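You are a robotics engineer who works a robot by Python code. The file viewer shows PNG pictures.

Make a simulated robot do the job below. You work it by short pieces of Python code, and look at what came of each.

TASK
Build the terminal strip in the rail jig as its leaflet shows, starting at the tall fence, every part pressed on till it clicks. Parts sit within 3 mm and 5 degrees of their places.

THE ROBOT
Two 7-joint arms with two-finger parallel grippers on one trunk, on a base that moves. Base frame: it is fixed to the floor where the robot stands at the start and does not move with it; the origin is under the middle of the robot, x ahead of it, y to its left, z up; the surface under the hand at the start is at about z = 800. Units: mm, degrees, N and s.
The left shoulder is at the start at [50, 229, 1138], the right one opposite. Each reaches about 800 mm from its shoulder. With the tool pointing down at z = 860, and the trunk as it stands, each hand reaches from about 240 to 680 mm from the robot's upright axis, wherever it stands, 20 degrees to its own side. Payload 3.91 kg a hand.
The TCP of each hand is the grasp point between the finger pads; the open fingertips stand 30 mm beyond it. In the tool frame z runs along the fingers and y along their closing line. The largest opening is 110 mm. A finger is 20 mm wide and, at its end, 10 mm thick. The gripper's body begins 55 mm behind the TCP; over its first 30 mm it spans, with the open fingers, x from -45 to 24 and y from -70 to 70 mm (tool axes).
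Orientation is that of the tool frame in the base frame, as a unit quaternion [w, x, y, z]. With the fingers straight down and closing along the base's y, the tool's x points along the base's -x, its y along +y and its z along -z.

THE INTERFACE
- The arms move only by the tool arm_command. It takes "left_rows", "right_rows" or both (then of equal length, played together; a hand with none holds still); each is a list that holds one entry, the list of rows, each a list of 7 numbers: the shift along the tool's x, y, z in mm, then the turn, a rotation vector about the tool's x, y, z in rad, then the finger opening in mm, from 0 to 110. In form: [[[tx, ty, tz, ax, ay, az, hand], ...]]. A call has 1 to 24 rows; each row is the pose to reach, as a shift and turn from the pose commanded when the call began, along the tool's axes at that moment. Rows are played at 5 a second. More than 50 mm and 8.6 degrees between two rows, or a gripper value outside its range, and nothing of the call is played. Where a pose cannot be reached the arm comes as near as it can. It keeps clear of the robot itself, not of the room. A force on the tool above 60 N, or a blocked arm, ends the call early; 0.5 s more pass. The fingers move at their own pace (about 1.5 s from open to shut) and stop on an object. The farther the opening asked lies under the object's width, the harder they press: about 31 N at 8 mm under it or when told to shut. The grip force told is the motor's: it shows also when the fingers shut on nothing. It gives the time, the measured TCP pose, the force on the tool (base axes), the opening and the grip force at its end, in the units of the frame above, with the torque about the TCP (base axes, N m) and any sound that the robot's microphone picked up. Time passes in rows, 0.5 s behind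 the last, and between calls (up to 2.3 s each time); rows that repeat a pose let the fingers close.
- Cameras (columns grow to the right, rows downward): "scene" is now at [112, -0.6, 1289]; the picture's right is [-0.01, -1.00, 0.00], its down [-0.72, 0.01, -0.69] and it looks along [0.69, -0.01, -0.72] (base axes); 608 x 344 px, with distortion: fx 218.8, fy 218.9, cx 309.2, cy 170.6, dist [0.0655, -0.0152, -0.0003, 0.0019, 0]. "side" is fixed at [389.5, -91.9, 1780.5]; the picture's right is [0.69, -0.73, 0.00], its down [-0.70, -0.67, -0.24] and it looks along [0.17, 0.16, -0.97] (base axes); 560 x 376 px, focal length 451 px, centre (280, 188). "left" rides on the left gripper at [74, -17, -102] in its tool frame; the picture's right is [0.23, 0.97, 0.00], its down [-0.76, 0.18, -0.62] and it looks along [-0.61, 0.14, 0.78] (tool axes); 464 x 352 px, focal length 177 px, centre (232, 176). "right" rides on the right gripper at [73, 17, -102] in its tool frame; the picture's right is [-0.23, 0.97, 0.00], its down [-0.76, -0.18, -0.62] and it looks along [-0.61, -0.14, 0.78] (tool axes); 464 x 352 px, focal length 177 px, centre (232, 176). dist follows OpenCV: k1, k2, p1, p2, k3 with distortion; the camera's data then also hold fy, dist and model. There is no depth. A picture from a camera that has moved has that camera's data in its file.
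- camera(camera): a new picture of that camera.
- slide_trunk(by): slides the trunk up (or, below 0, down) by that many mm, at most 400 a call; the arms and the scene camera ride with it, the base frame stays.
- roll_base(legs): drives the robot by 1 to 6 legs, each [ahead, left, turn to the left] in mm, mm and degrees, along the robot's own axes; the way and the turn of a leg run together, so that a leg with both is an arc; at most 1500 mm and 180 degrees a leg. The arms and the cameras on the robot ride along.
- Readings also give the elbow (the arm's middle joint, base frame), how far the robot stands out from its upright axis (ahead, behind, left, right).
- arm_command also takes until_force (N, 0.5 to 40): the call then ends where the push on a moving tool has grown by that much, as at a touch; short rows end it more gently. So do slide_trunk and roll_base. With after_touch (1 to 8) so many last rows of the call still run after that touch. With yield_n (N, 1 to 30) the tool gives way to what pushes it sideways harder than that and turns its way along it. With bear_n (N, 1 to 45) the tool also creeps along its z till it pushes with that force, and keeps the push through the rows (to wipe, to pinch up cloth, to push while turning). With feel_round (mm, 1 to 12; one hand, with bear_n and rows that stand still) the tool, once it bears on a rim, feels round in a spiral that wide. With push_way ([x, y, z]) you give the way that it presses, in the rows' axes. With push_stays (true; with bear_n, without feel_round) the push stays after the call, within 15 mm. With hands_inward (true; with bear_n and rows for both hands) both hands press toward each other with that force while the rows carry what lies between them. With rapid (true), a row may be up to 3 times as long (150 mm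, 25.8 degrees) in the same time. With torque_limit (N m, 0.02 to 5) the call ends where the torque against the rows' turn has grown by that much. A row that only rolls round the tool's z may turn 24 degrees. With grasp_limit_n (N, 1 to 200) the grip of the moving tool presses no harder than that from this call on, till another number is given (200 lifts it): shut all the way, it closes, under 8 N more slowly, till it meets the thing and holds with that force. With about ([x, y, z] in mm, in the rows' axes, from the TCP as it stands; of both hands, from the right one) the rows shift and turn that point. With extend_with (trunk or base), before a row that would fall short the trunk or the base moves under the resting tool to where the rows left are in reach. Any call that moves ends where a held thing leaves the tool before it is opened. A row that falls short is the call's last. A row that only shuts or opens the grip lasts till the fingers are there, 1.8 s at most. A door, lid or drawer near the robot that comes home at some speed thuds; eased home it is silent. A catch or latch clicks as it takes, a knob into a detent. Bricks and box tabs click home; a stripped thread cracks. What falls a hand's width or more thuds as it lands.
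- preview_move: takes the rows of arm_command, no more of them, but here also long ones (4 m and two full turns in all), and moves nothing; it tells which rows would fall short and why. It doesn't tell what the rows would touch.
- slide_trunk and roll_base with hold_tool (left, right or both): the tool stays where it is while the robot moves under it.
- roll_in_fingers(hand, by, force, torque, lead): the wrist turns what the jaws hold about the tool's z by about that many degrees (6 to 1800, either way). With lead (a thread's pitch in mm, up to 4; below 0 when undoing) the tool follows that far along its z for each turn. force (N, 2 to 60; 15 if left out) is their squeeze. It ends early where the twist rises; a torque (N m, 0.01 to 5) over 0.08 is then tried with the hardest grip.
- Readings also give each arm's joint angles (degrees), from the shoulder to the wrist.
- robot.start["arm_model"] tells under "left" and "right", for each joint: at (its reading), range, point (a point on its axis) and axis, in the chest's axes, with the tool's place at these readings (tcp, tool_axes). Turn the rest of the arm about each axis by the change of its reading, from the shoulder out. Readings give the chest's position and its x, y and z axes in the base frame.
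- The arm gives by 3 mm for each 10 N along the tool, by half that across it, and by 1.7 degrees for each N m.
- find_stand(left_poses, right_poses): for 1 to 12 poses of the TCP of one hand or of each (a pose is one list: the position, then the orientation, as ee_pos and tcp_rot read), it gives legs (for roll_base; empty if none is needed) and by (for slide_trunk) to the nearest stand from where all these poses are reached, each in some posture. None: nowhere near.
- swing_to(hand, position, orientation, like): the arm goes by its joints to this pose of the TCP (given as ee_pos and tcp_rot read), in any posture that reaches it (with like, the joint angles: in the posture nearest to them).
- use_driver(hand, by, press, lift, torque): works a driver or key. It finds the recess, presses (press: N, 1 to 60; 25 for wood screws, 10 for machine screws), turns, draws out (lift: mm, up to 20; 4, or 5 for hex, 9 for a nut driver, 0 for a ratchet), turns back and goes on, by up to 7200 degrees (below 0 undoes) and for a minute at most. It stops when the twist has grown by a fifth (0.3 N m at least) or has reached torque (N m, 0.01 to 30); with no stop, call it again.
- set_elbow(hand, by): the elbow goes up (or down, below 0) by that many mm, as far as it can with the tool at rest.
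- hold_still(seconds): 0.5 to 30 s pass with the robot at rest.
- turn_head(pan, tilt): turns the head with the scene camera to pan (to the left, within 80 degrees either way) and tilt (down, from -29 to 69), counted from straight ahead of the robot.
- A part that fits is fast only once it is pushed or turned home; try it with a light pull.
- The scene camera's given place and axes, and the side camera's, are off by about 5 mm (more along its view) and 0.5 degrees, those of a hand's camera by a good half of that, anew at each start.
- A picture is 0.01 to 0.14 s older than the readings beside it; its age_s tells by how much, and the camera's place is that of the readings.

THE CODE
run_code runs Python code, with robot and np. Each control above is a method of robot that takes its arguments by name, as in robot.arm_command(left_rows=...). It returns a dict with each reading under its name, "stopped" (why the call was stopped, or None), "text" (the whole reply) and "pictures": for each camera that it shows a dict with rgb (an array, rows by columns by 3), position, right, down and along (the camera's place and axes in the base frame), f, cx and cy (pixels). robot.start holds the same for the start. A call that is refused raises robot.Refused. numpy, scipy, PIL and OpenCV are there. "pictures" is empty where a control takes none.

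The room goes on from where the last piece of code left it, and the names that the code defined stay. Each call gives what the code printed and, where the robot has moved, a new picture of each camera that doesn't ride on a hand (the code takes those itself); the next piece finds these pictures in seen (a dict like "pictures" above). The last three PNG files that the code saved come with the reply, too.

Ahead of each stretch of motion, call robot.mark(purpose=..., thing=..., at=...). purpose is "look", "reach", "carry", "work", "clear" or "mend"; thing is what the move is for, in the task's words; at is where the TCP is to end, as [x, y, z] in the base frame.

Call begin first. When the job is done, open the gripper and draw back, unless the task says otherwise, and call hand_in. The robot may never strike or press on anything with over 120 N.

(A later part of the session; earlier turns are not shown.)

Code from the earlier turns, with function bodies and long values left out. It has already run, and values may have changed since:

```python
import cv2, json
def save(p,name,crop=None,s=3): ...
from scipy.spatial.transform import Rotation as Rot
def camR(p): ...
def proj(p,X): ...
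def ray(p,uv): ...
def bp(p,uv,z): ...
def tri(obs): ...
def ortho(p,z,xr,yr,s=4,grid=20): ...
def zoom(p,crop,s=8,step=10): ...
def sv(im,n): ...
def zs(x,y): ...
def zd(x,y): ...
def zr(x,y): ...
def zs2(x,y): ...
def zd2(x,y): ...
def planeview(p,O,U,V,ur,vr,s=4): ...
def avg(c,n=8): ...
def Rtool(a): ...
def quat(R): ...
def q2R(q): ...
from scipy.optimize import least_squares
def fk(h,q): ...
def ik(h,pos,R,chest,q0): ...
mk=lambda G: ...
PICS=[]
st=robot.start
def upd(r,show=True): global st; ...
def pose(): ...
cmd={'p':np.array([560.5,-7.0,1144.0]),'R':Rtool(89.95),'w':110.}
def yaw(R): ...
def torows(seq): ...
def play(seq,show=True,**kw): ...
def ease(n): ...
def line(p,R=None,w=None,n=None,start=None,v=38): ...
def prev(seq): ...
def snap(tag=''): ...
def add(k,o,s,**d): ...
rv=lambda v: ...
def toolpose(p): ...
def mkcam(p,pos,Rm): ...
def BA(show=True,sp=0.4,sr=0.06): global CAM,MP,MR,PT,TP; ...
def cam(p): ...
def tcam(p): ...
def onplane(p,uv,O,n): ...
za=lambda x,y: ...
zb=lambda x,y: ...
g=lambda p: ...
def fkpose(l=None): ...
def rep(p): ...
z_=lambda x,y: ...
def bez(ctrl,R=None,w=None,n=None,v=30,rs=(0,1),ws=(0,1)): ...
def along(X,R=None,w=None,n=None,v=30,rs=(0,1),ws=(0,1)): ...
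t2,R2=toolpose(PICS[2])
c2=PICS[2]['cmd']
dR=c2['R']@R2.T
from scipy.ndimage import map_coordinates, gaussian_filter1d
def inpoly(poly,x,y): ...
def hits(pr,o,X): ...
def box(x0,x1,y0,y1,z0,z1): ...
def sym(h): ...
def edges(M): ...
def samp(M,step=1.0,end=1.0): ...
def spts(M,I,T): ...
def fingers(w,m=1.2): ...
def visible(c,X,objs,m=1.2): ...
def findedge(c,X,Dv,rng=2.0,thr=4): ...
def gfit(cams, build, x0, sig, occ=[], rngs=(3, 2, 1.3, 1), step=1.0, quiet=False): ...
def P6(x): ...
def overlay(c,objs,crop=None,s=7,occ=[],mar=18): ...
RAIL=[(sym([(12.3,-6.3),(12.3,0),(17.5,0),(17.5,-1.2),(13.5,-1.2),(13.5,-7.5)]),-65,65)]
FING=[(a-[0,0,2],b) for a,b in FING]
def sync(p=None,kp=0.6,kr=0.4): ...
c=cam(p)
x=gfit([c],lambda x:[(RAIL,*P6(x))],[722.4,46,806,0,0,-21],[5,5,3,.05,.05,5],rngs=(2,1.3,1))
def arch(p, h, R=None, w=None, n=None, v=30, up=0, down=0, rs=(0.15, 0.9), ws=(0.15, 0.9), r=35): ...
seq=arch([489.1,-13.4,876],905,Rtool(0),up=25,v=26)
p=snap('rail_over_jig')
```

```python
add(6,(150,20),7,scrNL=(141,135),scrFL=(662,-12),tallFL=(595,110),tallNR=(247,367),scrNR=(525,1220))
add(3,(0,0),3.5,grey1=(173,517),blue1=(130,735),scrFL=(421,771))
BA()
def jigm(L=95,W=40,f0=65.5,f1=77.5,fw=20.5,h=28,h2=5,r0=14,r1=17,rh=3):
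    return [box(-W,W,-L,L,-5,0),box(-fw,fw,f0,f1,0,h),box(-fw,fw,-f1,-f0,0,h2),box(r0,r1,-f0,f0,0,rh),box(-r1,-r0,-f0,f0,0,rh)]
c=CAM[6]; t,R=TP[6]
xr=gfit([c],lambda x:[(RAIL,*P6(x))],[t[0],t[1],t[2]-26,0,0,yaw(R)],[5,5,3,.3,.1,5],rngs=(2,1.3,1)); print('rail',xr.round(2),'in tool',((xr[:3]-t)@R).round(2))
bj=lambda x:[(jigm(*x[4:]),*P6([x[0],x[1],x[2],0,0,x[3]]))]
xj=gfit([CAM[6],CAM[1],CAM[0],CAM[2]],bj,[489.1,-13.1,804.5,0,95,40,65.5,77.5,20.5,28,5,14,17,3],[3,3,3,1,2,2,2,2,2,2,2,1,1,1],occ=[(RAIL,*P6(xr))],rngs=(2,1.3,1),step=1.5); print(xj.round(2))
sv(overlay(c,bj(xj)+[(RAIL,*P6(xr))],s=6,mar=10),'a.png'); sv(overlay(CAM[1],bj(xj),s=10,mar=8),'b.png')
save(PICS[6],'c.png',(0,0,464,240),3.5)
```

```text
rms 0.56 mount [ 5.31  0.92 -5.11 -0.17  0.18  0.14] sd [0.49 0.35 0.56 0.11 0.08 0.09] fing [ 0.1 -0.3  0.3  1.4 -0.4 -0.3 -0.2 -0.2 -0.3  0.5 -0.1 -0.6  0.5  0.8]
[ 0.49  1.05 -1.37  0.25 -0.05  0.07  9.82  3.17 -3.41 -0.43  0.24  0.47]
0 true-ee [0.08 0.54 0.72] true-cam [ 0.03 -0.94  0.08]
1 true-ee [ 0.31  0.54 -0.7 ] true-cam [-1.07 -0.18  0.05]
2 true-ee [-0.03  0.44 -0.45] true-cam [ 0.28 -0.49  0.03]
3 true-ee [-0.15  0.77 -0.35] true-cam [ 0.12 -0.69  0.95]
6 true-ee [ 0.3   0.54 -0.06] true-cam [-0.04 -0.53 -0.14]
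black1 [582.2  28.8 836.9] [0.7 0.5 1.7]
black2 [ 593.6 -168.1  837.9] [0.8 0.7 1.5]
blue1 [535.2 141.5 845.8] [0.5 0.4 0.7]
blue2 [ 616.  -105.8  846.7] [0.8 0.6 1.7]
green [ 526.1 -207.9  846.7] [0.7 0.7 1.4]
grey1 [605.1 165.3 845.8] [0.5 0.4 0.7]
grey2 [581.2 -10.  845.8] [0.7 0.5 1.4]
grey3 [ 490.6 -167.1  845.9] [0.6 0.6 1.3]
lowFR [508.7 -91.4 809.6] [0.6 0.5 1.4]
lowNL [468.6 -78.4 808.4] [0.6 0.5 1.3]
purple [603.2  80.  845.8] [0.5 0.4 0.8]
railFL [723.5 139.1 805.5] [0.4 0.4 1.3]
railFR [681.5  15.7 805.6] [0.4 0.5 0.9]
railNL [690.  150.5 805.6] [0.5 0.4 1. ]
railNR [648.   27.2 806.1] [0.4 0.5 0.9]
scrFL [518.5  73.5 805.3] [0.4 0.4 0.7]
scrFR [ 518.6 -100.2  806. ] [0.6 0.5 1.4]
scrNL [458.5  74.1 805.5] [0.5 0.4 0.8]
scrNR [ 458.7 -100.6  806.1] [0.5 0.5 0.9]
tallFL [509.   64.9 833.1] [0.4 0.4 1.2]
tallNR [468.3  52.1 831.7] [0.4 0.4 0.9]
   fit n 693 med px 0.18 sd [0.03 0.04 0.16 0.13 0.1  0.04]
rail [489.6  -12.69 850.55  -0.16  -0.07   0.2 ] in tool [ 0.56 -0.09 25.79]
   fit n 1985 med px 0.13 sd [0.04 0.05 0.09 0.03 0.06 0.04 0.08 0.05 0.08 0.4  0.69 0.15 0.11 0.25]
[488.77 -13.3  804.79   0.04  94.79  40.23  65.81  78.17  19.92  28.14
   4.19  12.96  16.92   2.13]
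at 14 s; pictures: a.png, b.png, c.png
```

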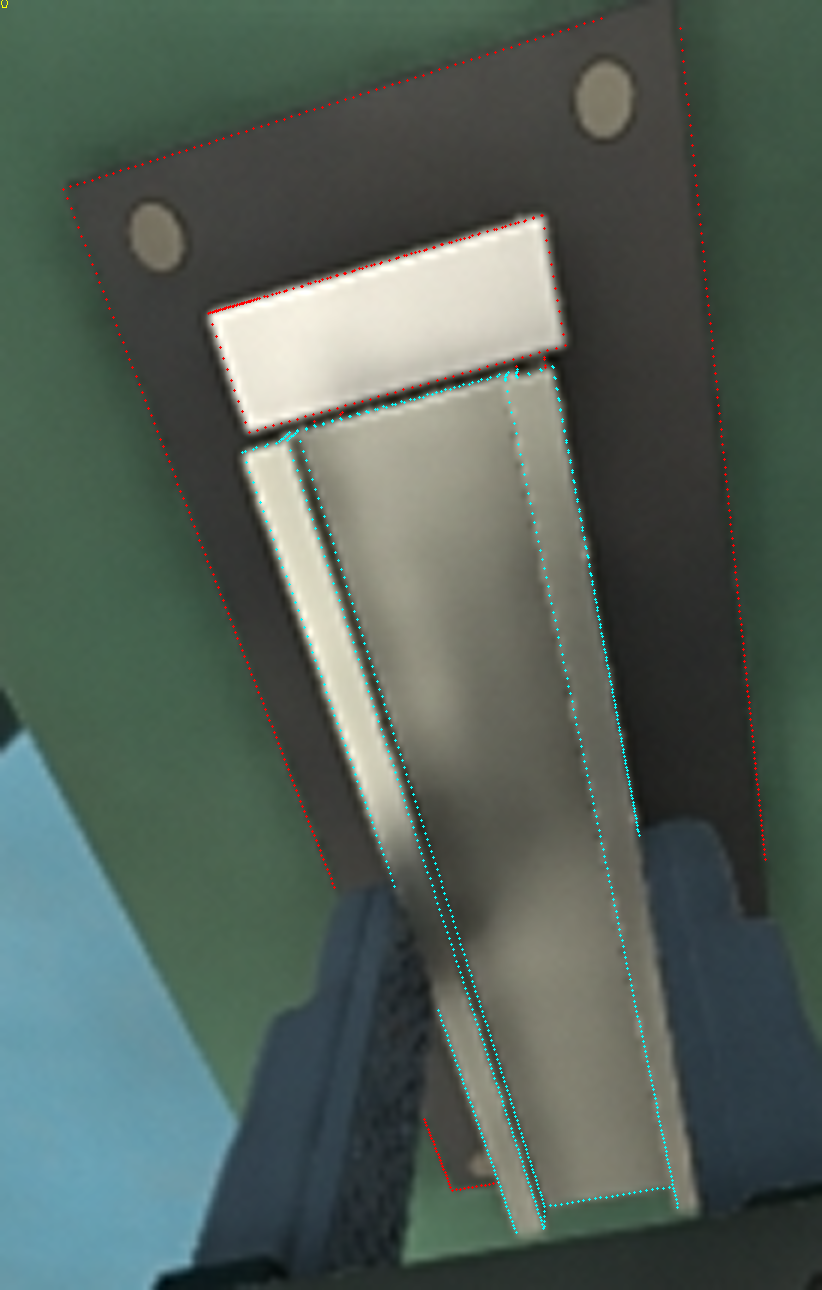

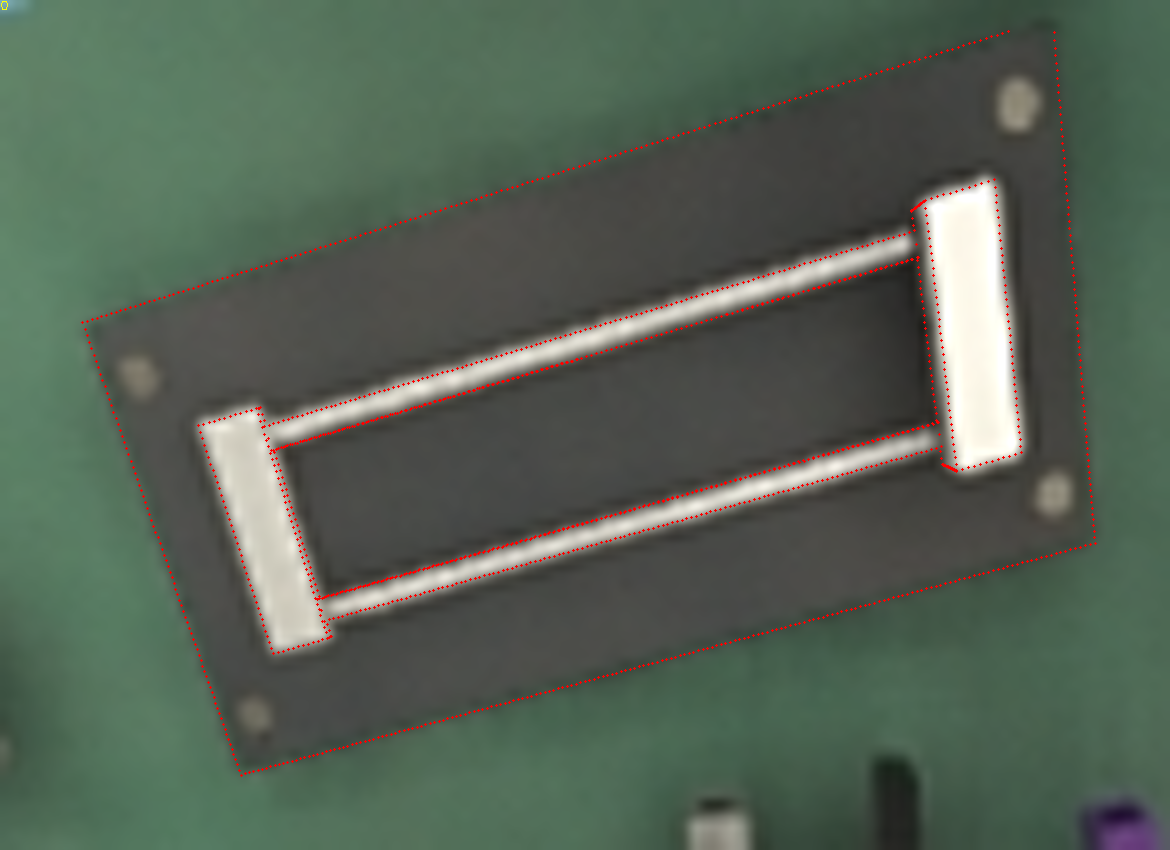

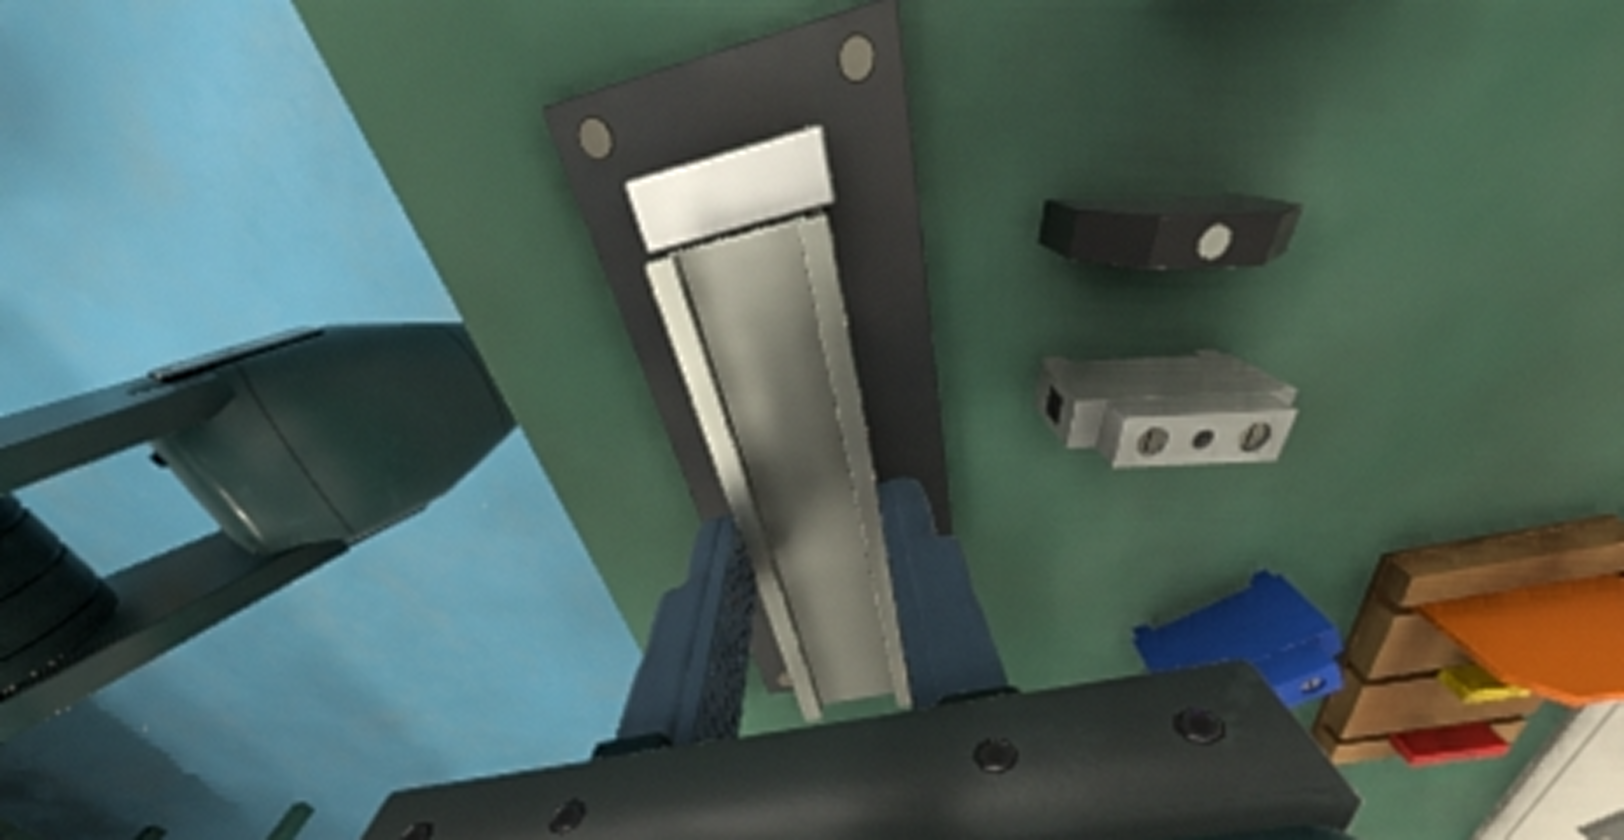

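```python
JIG=(jigm(94.8,40.2,65.9,78.1,20,28.1,4.2,14,16.5,2.5),np.array([488.77,-13.3,804.8]),rv([0,0,0.03]))
WORLD=[JIG]
def loc(p,held=[],world=None,sp=.45,sr=.06,rngs=(2,1.3,1),occ=[]):
    # refine the tool pose of picture p on the known things; held: (model,t,R) in the tool frame
    world=world or WORLD; t0,R0=toolpose(p); x=np.zeros(6); sig=np.array([sp]*3+[sr]*3)
    q=[spts(M,*samp(M,1.5)) for M,_,_ in world]; X=np.vstack([a@R.T+t for (a,_),(_,t,R) in zip(q,world)]); Dv=np.vstack([b@R.T for (_,b),(_,t,R) in zip(q,world)])
    def mc(x):
        R=rv(x[3:])@R0; return mkcam(p,t0+x[:3]+R@MP,MR@R.T)
    v=visible(mc(x),X,world+occ+[(M,t0+R0@t,R0@R) for M,t,R in held]); X=X[v]; Dv=Dv[v]
    for rng in rngs:
        u,n,w=findedge(mc(x),X,Dv,rng); f=lambda x:((proj(mc(x),X)-u)*n).sum(1)*w/0.5
        for it in range(4):
            wt=1/np.sqrt(1+(f(x)/(rng*.6))**2)/3; x=least_squares(lambda x:np.r_[f(x)*wt,x/sig],x,x_scale=sig).x
    t,R=t0+x[:3],rv(x[3:])@R0; print('   loc',x.round(2),'tcp',t.round(2),'yaw %.2f'%yaw(R),'tilt',np.degrees(R[:2,2]).round(2))
    p['loc']=(t,R); return mc(x),t,R
def intool(M,to,Ro,t,R): return (M,(to-t)@R,R.T@Ro)
def inworld(h,t,R): return (h[0],t+R@h[1],R@h[2])
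def setcmd(t,R,kr=.5):
    cmd['p']=np.array(t,float); cmd['R']=Rot.from_rotvec(kr*Rot.from_matrix(R@cmd['R'].T).as_rotvec()).as_matrix()@cmd['R']
held=intool(RAIL,*P6(xr),t,R)
c,t,R=loc(PICS[6],[held]); setcmd(t,R)
play(line([488.85,-14.2,845],Rtool(0),n=5))
p=snap('rail_low'); rep(p); c,t,R=loc(p,[held]); print(inworld(held,t,R)[1].round(2))
sv(overlay(c,WORLD+[inworld(held,t,R)],s=6,mar=10),'a.png')
```

```text
loc [ 0.17  0.01 -0.01  0.   -0.   -0.  ] tcp [489.73 -13.26 876.44] yaw 0.18 tilt [-0.01  0.01]
t 15.3 pos [488.7 -13.5 844.1] yaw 0.2 tilt [0. 0.] F [-0.6, 0.6, -1.6] T [-0.04, -0.01, 0.03] w 34.1 g 31.0 stop None ["right joints allow a turn about the tool's z of: [180.0, -170.0]"]
   meas-cmd [-0.2  0.7 -0.9] [-0.   -0.    0.16]
   pic 7 est [488.73 -13.94 844.17] yaw 0.15 tilt [-0.01 -0.02] ee-est [-0.   0.4 -0.1] fk [487.4 -14.9 844.6]
   loc [-0.15  0.21  0.42  0.01  0.    0.  ] tcp [488.58 -13.74 844.58] yaw 0.15 tilt [-0.02 -0.01]
[488.47 -13.18 818.79]
at 15 s; pictures: scene, side, a.png
```

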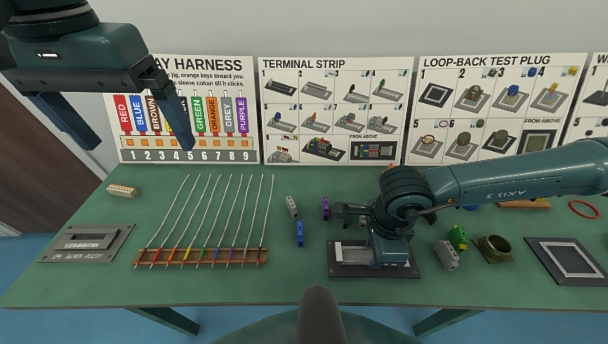

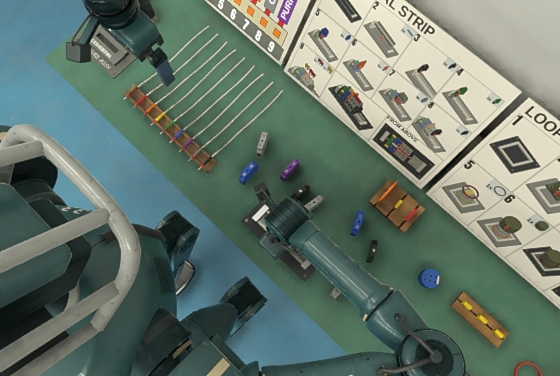

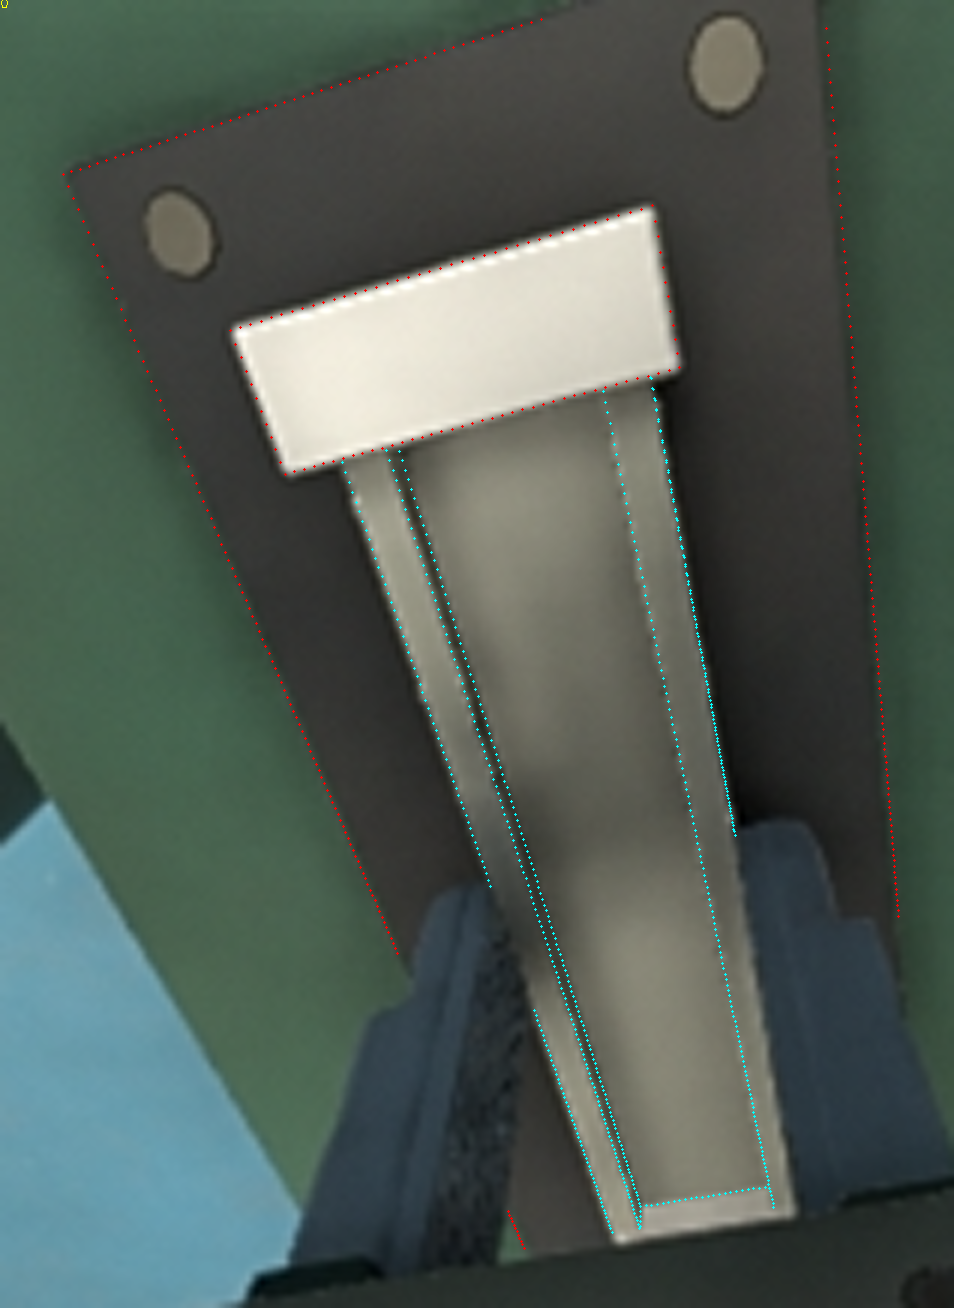

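```python
setcmd(t,R,1)
robot.mark(purpose='work',thing='rail',at=[488.85,-13.85,838])
play(line([488.85,-13.85,833.5],Rtool(0),n=6))
p=snap('rail_press'); rep(p); c,t,R=loc(p,[held]); print(inworld(held,t,R)[1].round(2))
xr=gfit([c],lambda x:[(RAIL,*P6(x))],[*inworld(held,t,R)[1],0,0,yaw(R)],[3,.3,3,1,.1,3],occ=WORLD,rngs=(2,1.3,1)); print('rail',xr.round(2))
sv(overlay(c,WORLD+[inworld(held,t,R)],s=6,mar=10),'a.png')
```

```text
t 16.5 pos [489.  -14.7 841.2] yaw -0.0 tilt [0.24 0.08] F [-0.4, -1.2, 17.4] T [-0.07, 0.0, -0.03] w 34.1 g 30.9 stop None ["right joints allow a turn about the tool's z of: [180.0, -170.0]"]
   meas-cmd [ 0.1 -0.8  7.7] [ 0.08 -0.24 -0.  ]
   pic 8 est [488.69 -15.09 841.32] yaw -0.00 tilt [0.27 0.07] ee-est [ 0.3  0.4 -0.1] fk [489.9 -15.5 841.8]
   loc [ 0.36  0.75  0.09 -0.   -0.   -0.  ] tcp [489.05 -14.34 841.41] yaw -0.00 tilt [0.27 0.07]
[489.08 -13.75 815.61]
   fit n 613 med px 0.21 sd [0.04 0.28 0.18 0.2  0.1  0.05]
rail [489.13 -13.84 815.71  -0.58  -0.07   0.02]
at 17 s; pictures: scene, side, a.png
```

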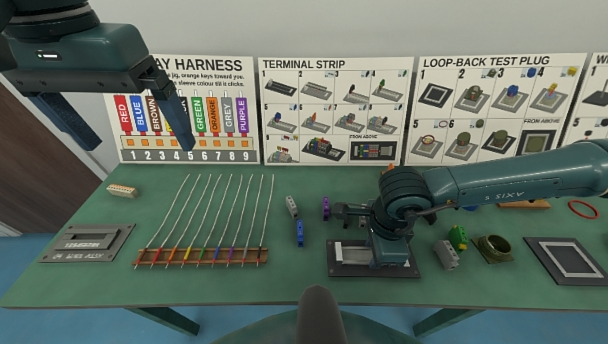

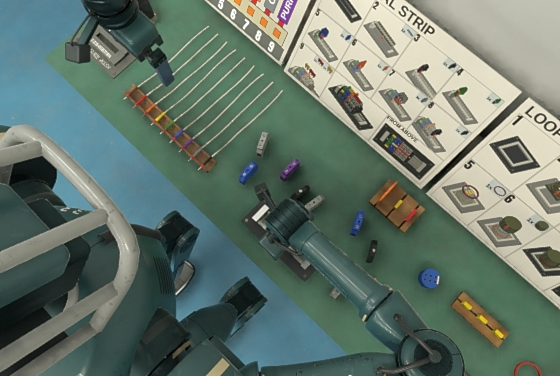

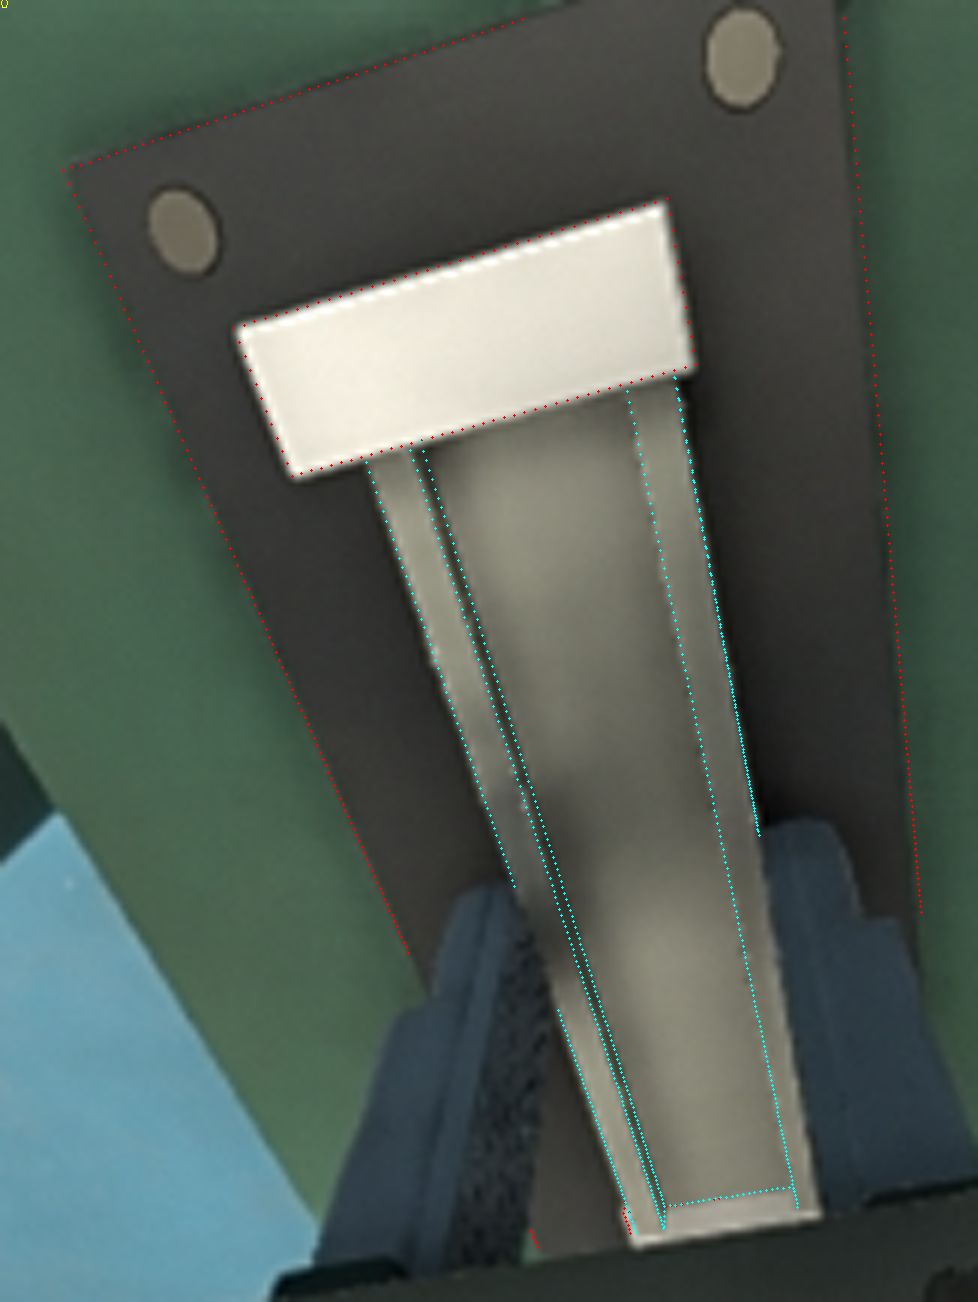

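```python
play(line([488.8,-13.6,827.5],Rtool(0),n=5))
p=snap('rail_press2'); rep(p); c,t,R=loc(p,[held]); print(inworld(held,t,R)[1].round(2))
xr=gfit([c],lambda x:[(RAIL,*P6(x))],[*inworld(held,t,R)[1],0,0,yaw(R)],[3,.3,3,1,.1,3],occ=WORLD,rngs=(2,1.3,1)); print('rail',xr.round(2))
sv(overlay(c,WORLD+[inworld(held,t,R)],s=5,mar=10),'a.png')
```

```text
t 17.7 pos [488.7 -15.6 835.9] yaw 0.2 tilt [0.16 0.  ] F [-1.5, -3.4, 22.3] T [-0.05, 0.17, -0.02] w 34.1 g 31.1 stop None ["right joints allow a turn about the tool's z of: [180.0, -170.0]"]
   meas-cmd [-0.1 -2.   8.4] [-0.   -0.16  0.16]
   pic 9 est [488.74 -14.8  836.03] yaw 0.18 tilt [ 0.13 -0.09] ee-est [-0.  -0.8 -0.1] fk [489.2 -15.  836.5]
   loc [ 0.1   0.64  0.3   0.01  0.   -0.  ] tcp [488.83 -14.16 836.33] yaw 0.18 tilt [ 0.13 -0.07]
[488.8  -13.63 810.54]
   fit n 572 med px 0.19 sd [0.06 0.3  0.28 0.37 0.1  0.08]
rail [488.7  -13.63 813.8   -1.12  -0.06   0.1 ]
at 18 s; pictures: scene, side, a.png
```

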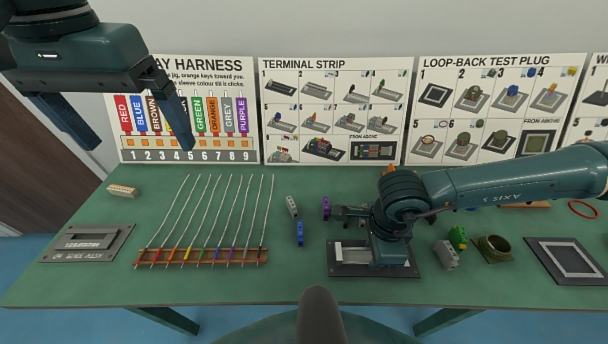

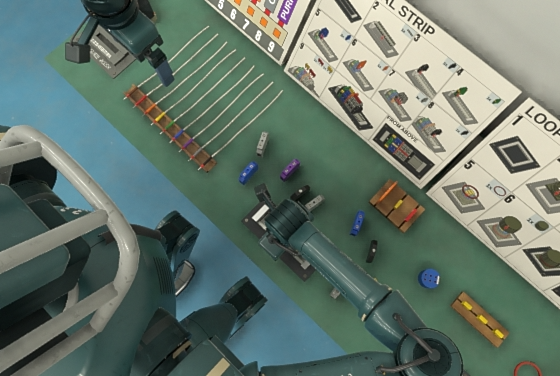

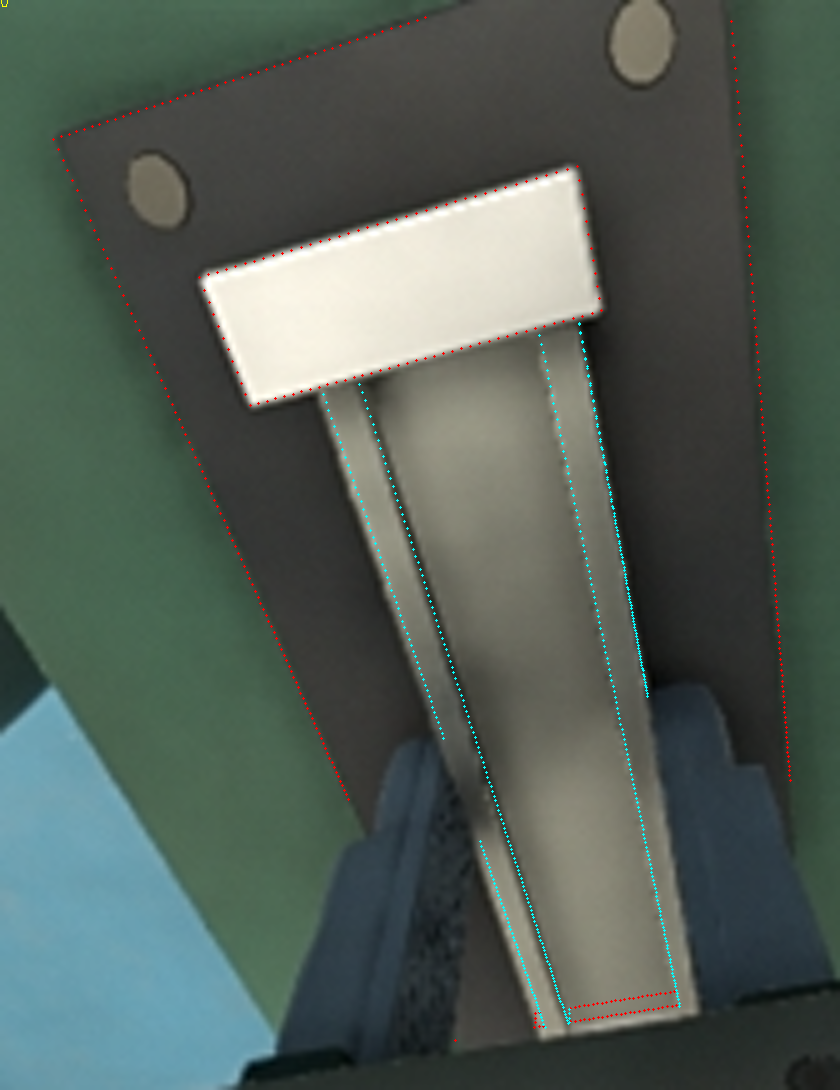

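```python
print(st['text'])
for z0 in (813,814.5,816):
    xr=gfit([c],lambda x:[(RAIL,*P6(x))],[488.8,-13.6,z0,0,0,0.1],[3,.3,3,.3,.1,3],occ=WORLD,rngs=(1.5,1.3,1)); print('rail',xr.round(2))
sv(overlay(c,WORLD+[(RAIL,*P6(xr))],s=6,mar=10),'a.png')
sv(np.hstack([zoom(PICS[i],(190,135,280,215),7,1000) for i in (7,8,9)]),'b.png')
Lp=robot.camera(camera='left')['pictures']['left']
sv(np.hstack([zoom(seen['scene'],(320,220,430,290),9,1000),zoom(Lp,(0,0,110,70),9,1000)]),'c.png')
```

```text
time: 17.7
left_ee_pos: [514.6, 342.7, 1125.4]
left_tcp_rot: [0.001, -0.002, 1.0, 0.0]
left_contact_force: [0.7, 0.9, 0.5]
left_wrist_torque: [-0.01, -0.01, 0.0]
left_grip_width: 110.1
left_grasp_force: 0.1
left_joint angles: [-23.8, 132.9, 45.9, 117.6, 130.5, -83.6, 51.2]
left_elbow: [313.3, 565.9, 1334.0]
right_ee_pos: [488.7, -15.6, 835.9]
right_tcp_rot: [0.001, 0.706, 0.708, 0.001]
right_contact_force: [-1.5, -3.4, 22.3]
right_wrist_torque: [-0.05, 0.17, -0.02]
right_grip_width: 34.1
right_grasp_force: 31.1
right_joint angles: [87.3, 40.9, -111.3, 126.1, -105.9, 72.8, -2.1]
right_elbow: [458.9, -298.4, 1121.6]
right joints allow a turn about the tool's z of: [180.0, -170.0]
trunk travel left (down, up): [-358.0, 145.0]
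robot x, y, heading: [159.6, 118.3, 0.1]
stands out: [399.0, 295.0, 519.0, 485.0]
chest position: [162.9, 118.0, 1138.8]
chest axes: [[1.0, 0.0022, 0.0013], [-0.0022, 1.0, -0.0002], [-0.0013, 0.0002, 1.0]]
head pan, tilt: [-0.4, 46.4]
   fit n 606 med px 0.14 sd [0.04 0.3  0.23 0.23 0.1  0.05]
rail [488.6  -13.6  813.31  -0.3   -0.06  -0.05]
   fit n 606 med px 0.14 sd [0.05 0.3  0.23 0.23 0.1  0.05]
rail [488.6  -13.6  813.33  -0.32  -0.06  -0.04]
   fit n 606 med px 0.15 sd [0.05 0.3  0.23 0.23 0.1  0.05]
rail [488.6  -13.59 813.33  -0.31  -0.06  -0.05]
at 18 s; pictures: a.png, b.png, c.png
```

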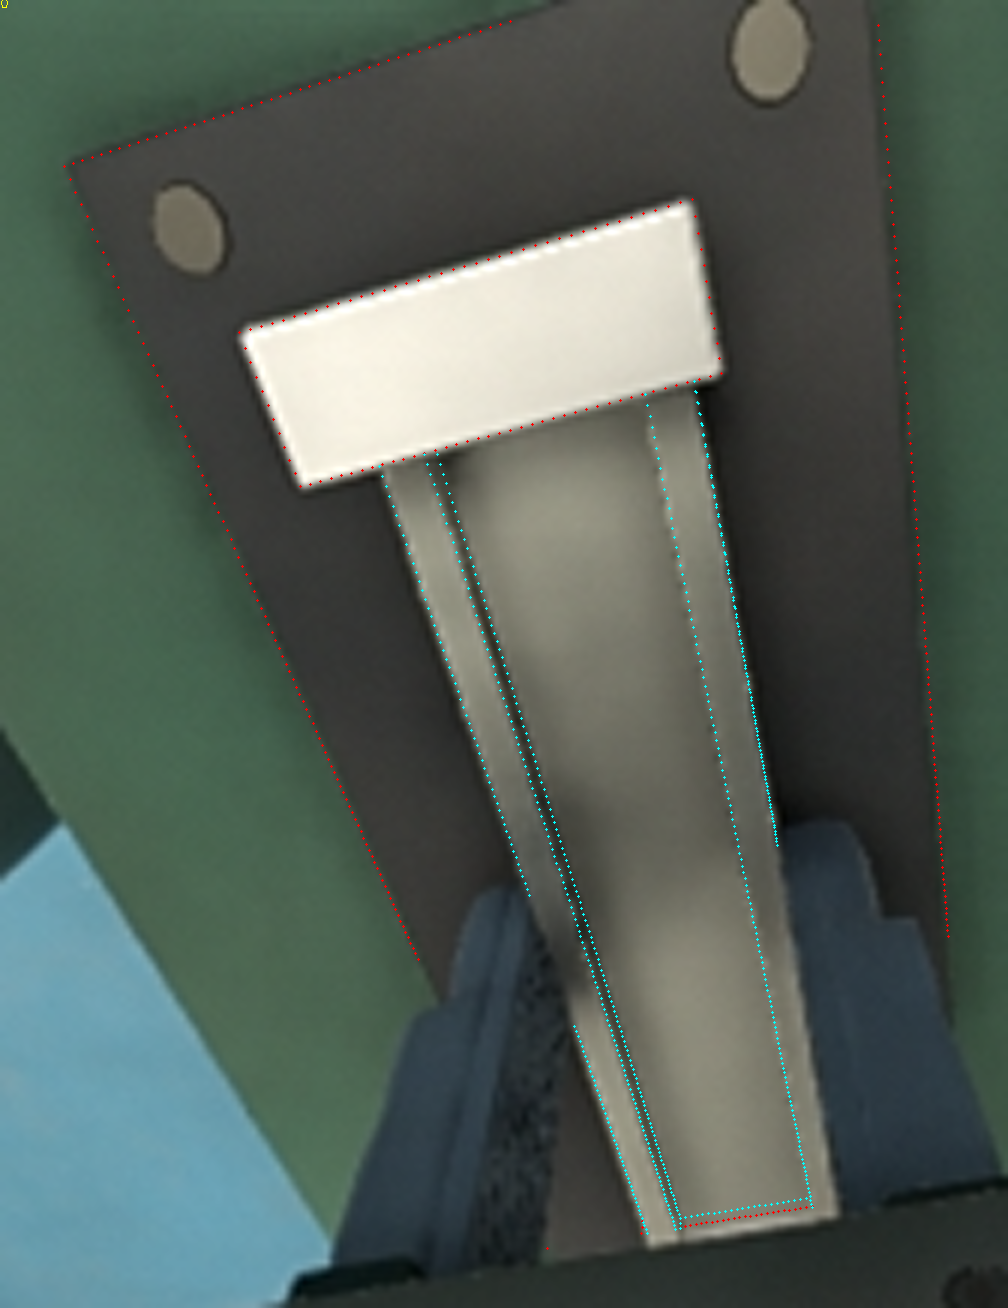

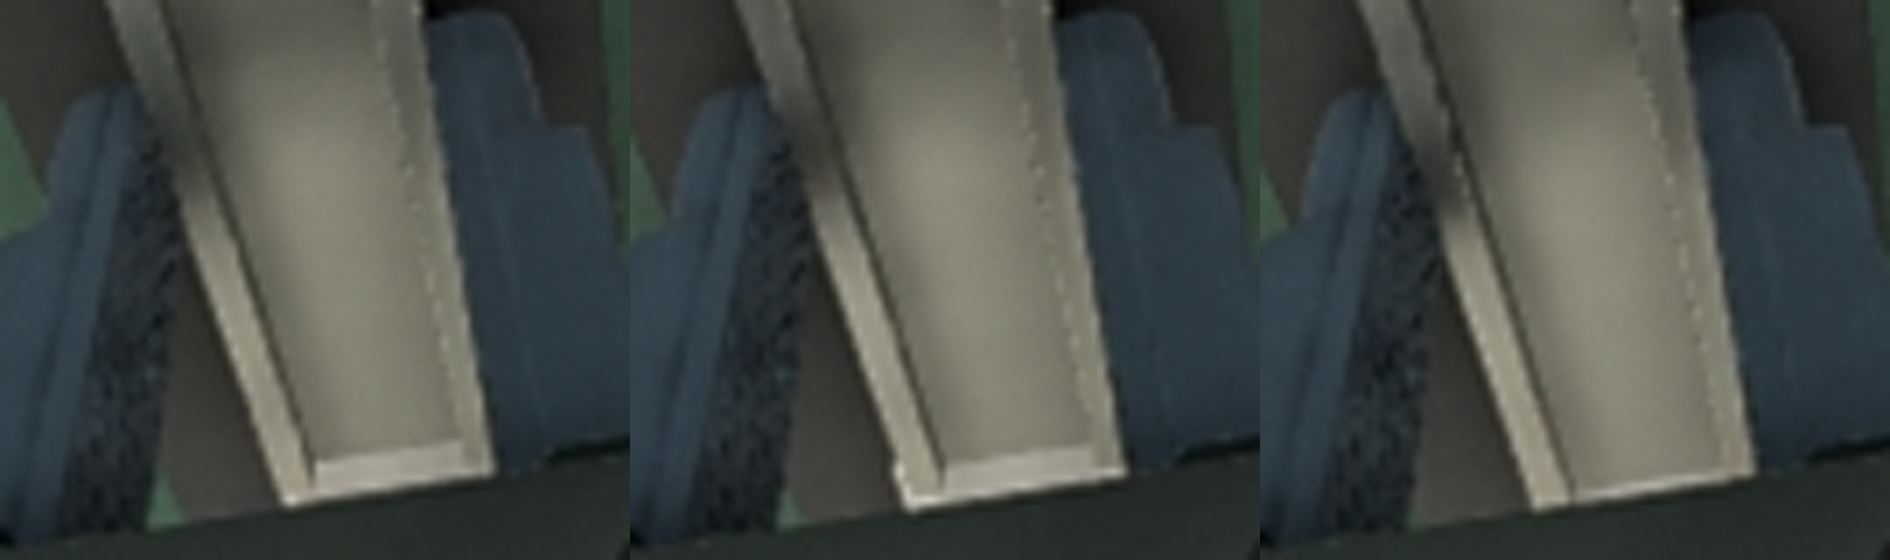

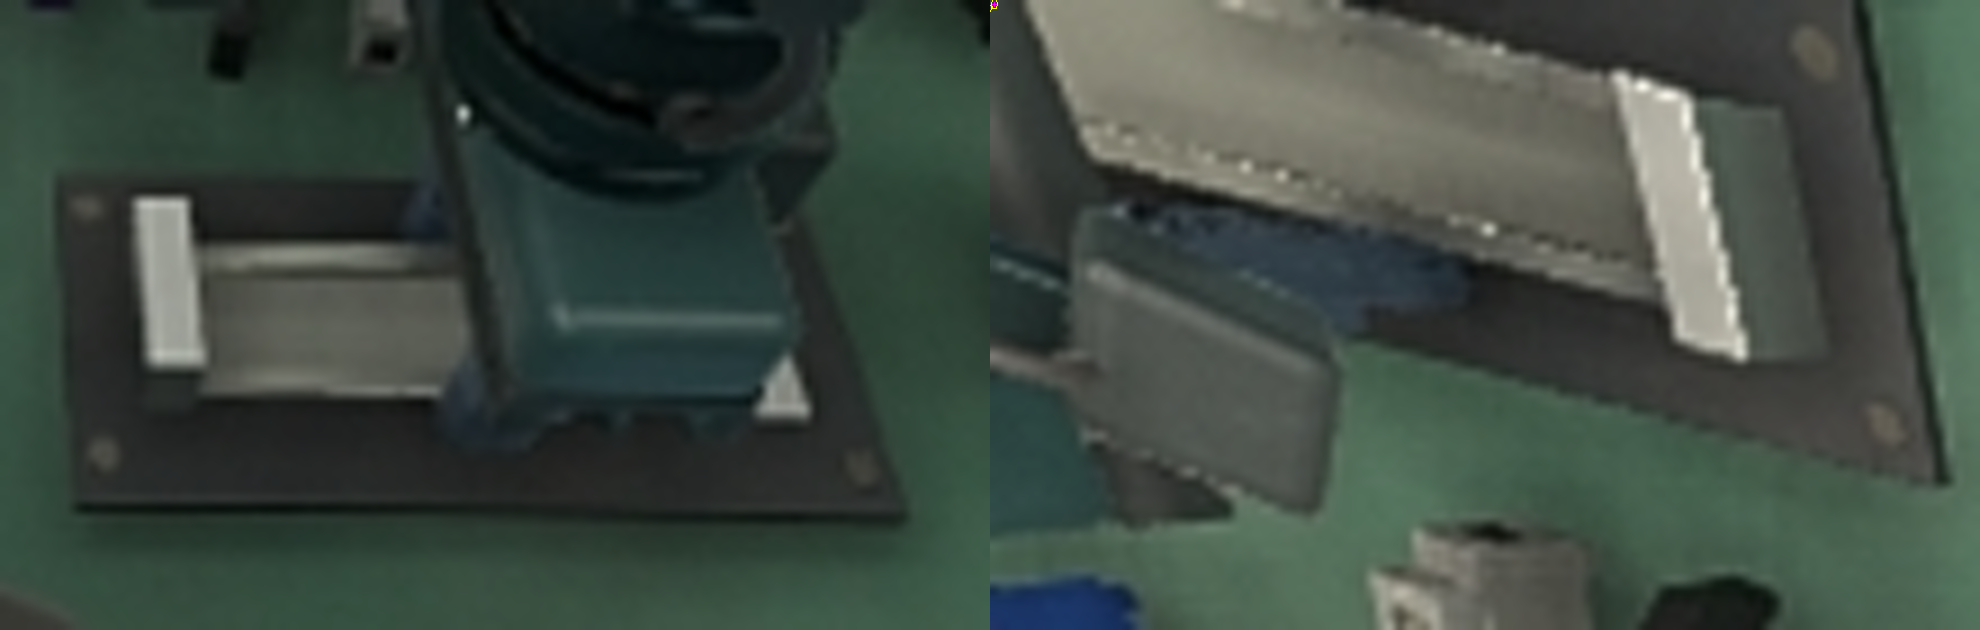

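```python
robot.mark(purpose='work',thing='rail',at=[488.8,-13.9,839.5])
seq=line([488.8,-13.9,839.5],Rtool(0),n=4); play(seq)
p=snap('rail_pull'); rep(p); c,t,R=loc(p,[held])
for z0 in (813.3,816):
    xr=gfit([c],lambda x:[(RAIL,*P6(x))],[488.8,-13.6,z0,0,0,0.1],[3,.3,3,.3,.1,3],occ=WORLD,rngs=(1.5,1.3,1)); print('rail',xr.round(2))
sv(np.hstack([zoom(PICS[i],(160,55,280,215),6,1000) for i in (9,10)]),'b.png')
Lp2=robot.camera(camera='left')['pictures']['left']
sv(np.hstack([zoom(Lp,(0,0,110,70),9,1000),zoom(Lp2,(0,0,110,70),9,1000)]),'c.png')
```

```text
t 18.8 pos [488.3 -15.6 838.8] yaw -0.2 tilt [ 0.16 -0.  ] F [-0.4, 0.1, -0.6] T [0.01, 0.03, 0.02] w 34.1 g 31.2 stop None ["right joints allow a turn about the tool's z of: [180.0, -170.0]"]
   meas-cmd [-0.5 -1.7 -0.7] [-0.   -0.16 -0.24]
   pic 10 est [488.08 -14.99 838.9 ] yaw -0.26 tilt [ 0.16 -0.03] ee-est [ 0.2 -0.6 -0.1] fk [488.4 -14.5 838.7]
   loc [ 0.52  0.82  0.12  0.   -0.   -0.01] tcp [488.6  -14.17 839.02] yaw -0.27 tilt [ 0.17 -0.03]
   fit n 607 med px 0.18 sd [0.05 0.3  0.24 0.24 0.1  0.06]
rail [488.43 -13.61 816.15  -0.3   -0.06  -0.39]
   fit n 606 med px 0.14 sd [0.05 0.3  0.24 0.24 0.1  0.06]
rail [488.43 -13.61 816.19  -0.32  -0.06  -0.4 ]
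at 19 s; pictures: scene, side, b.png, c.png
```

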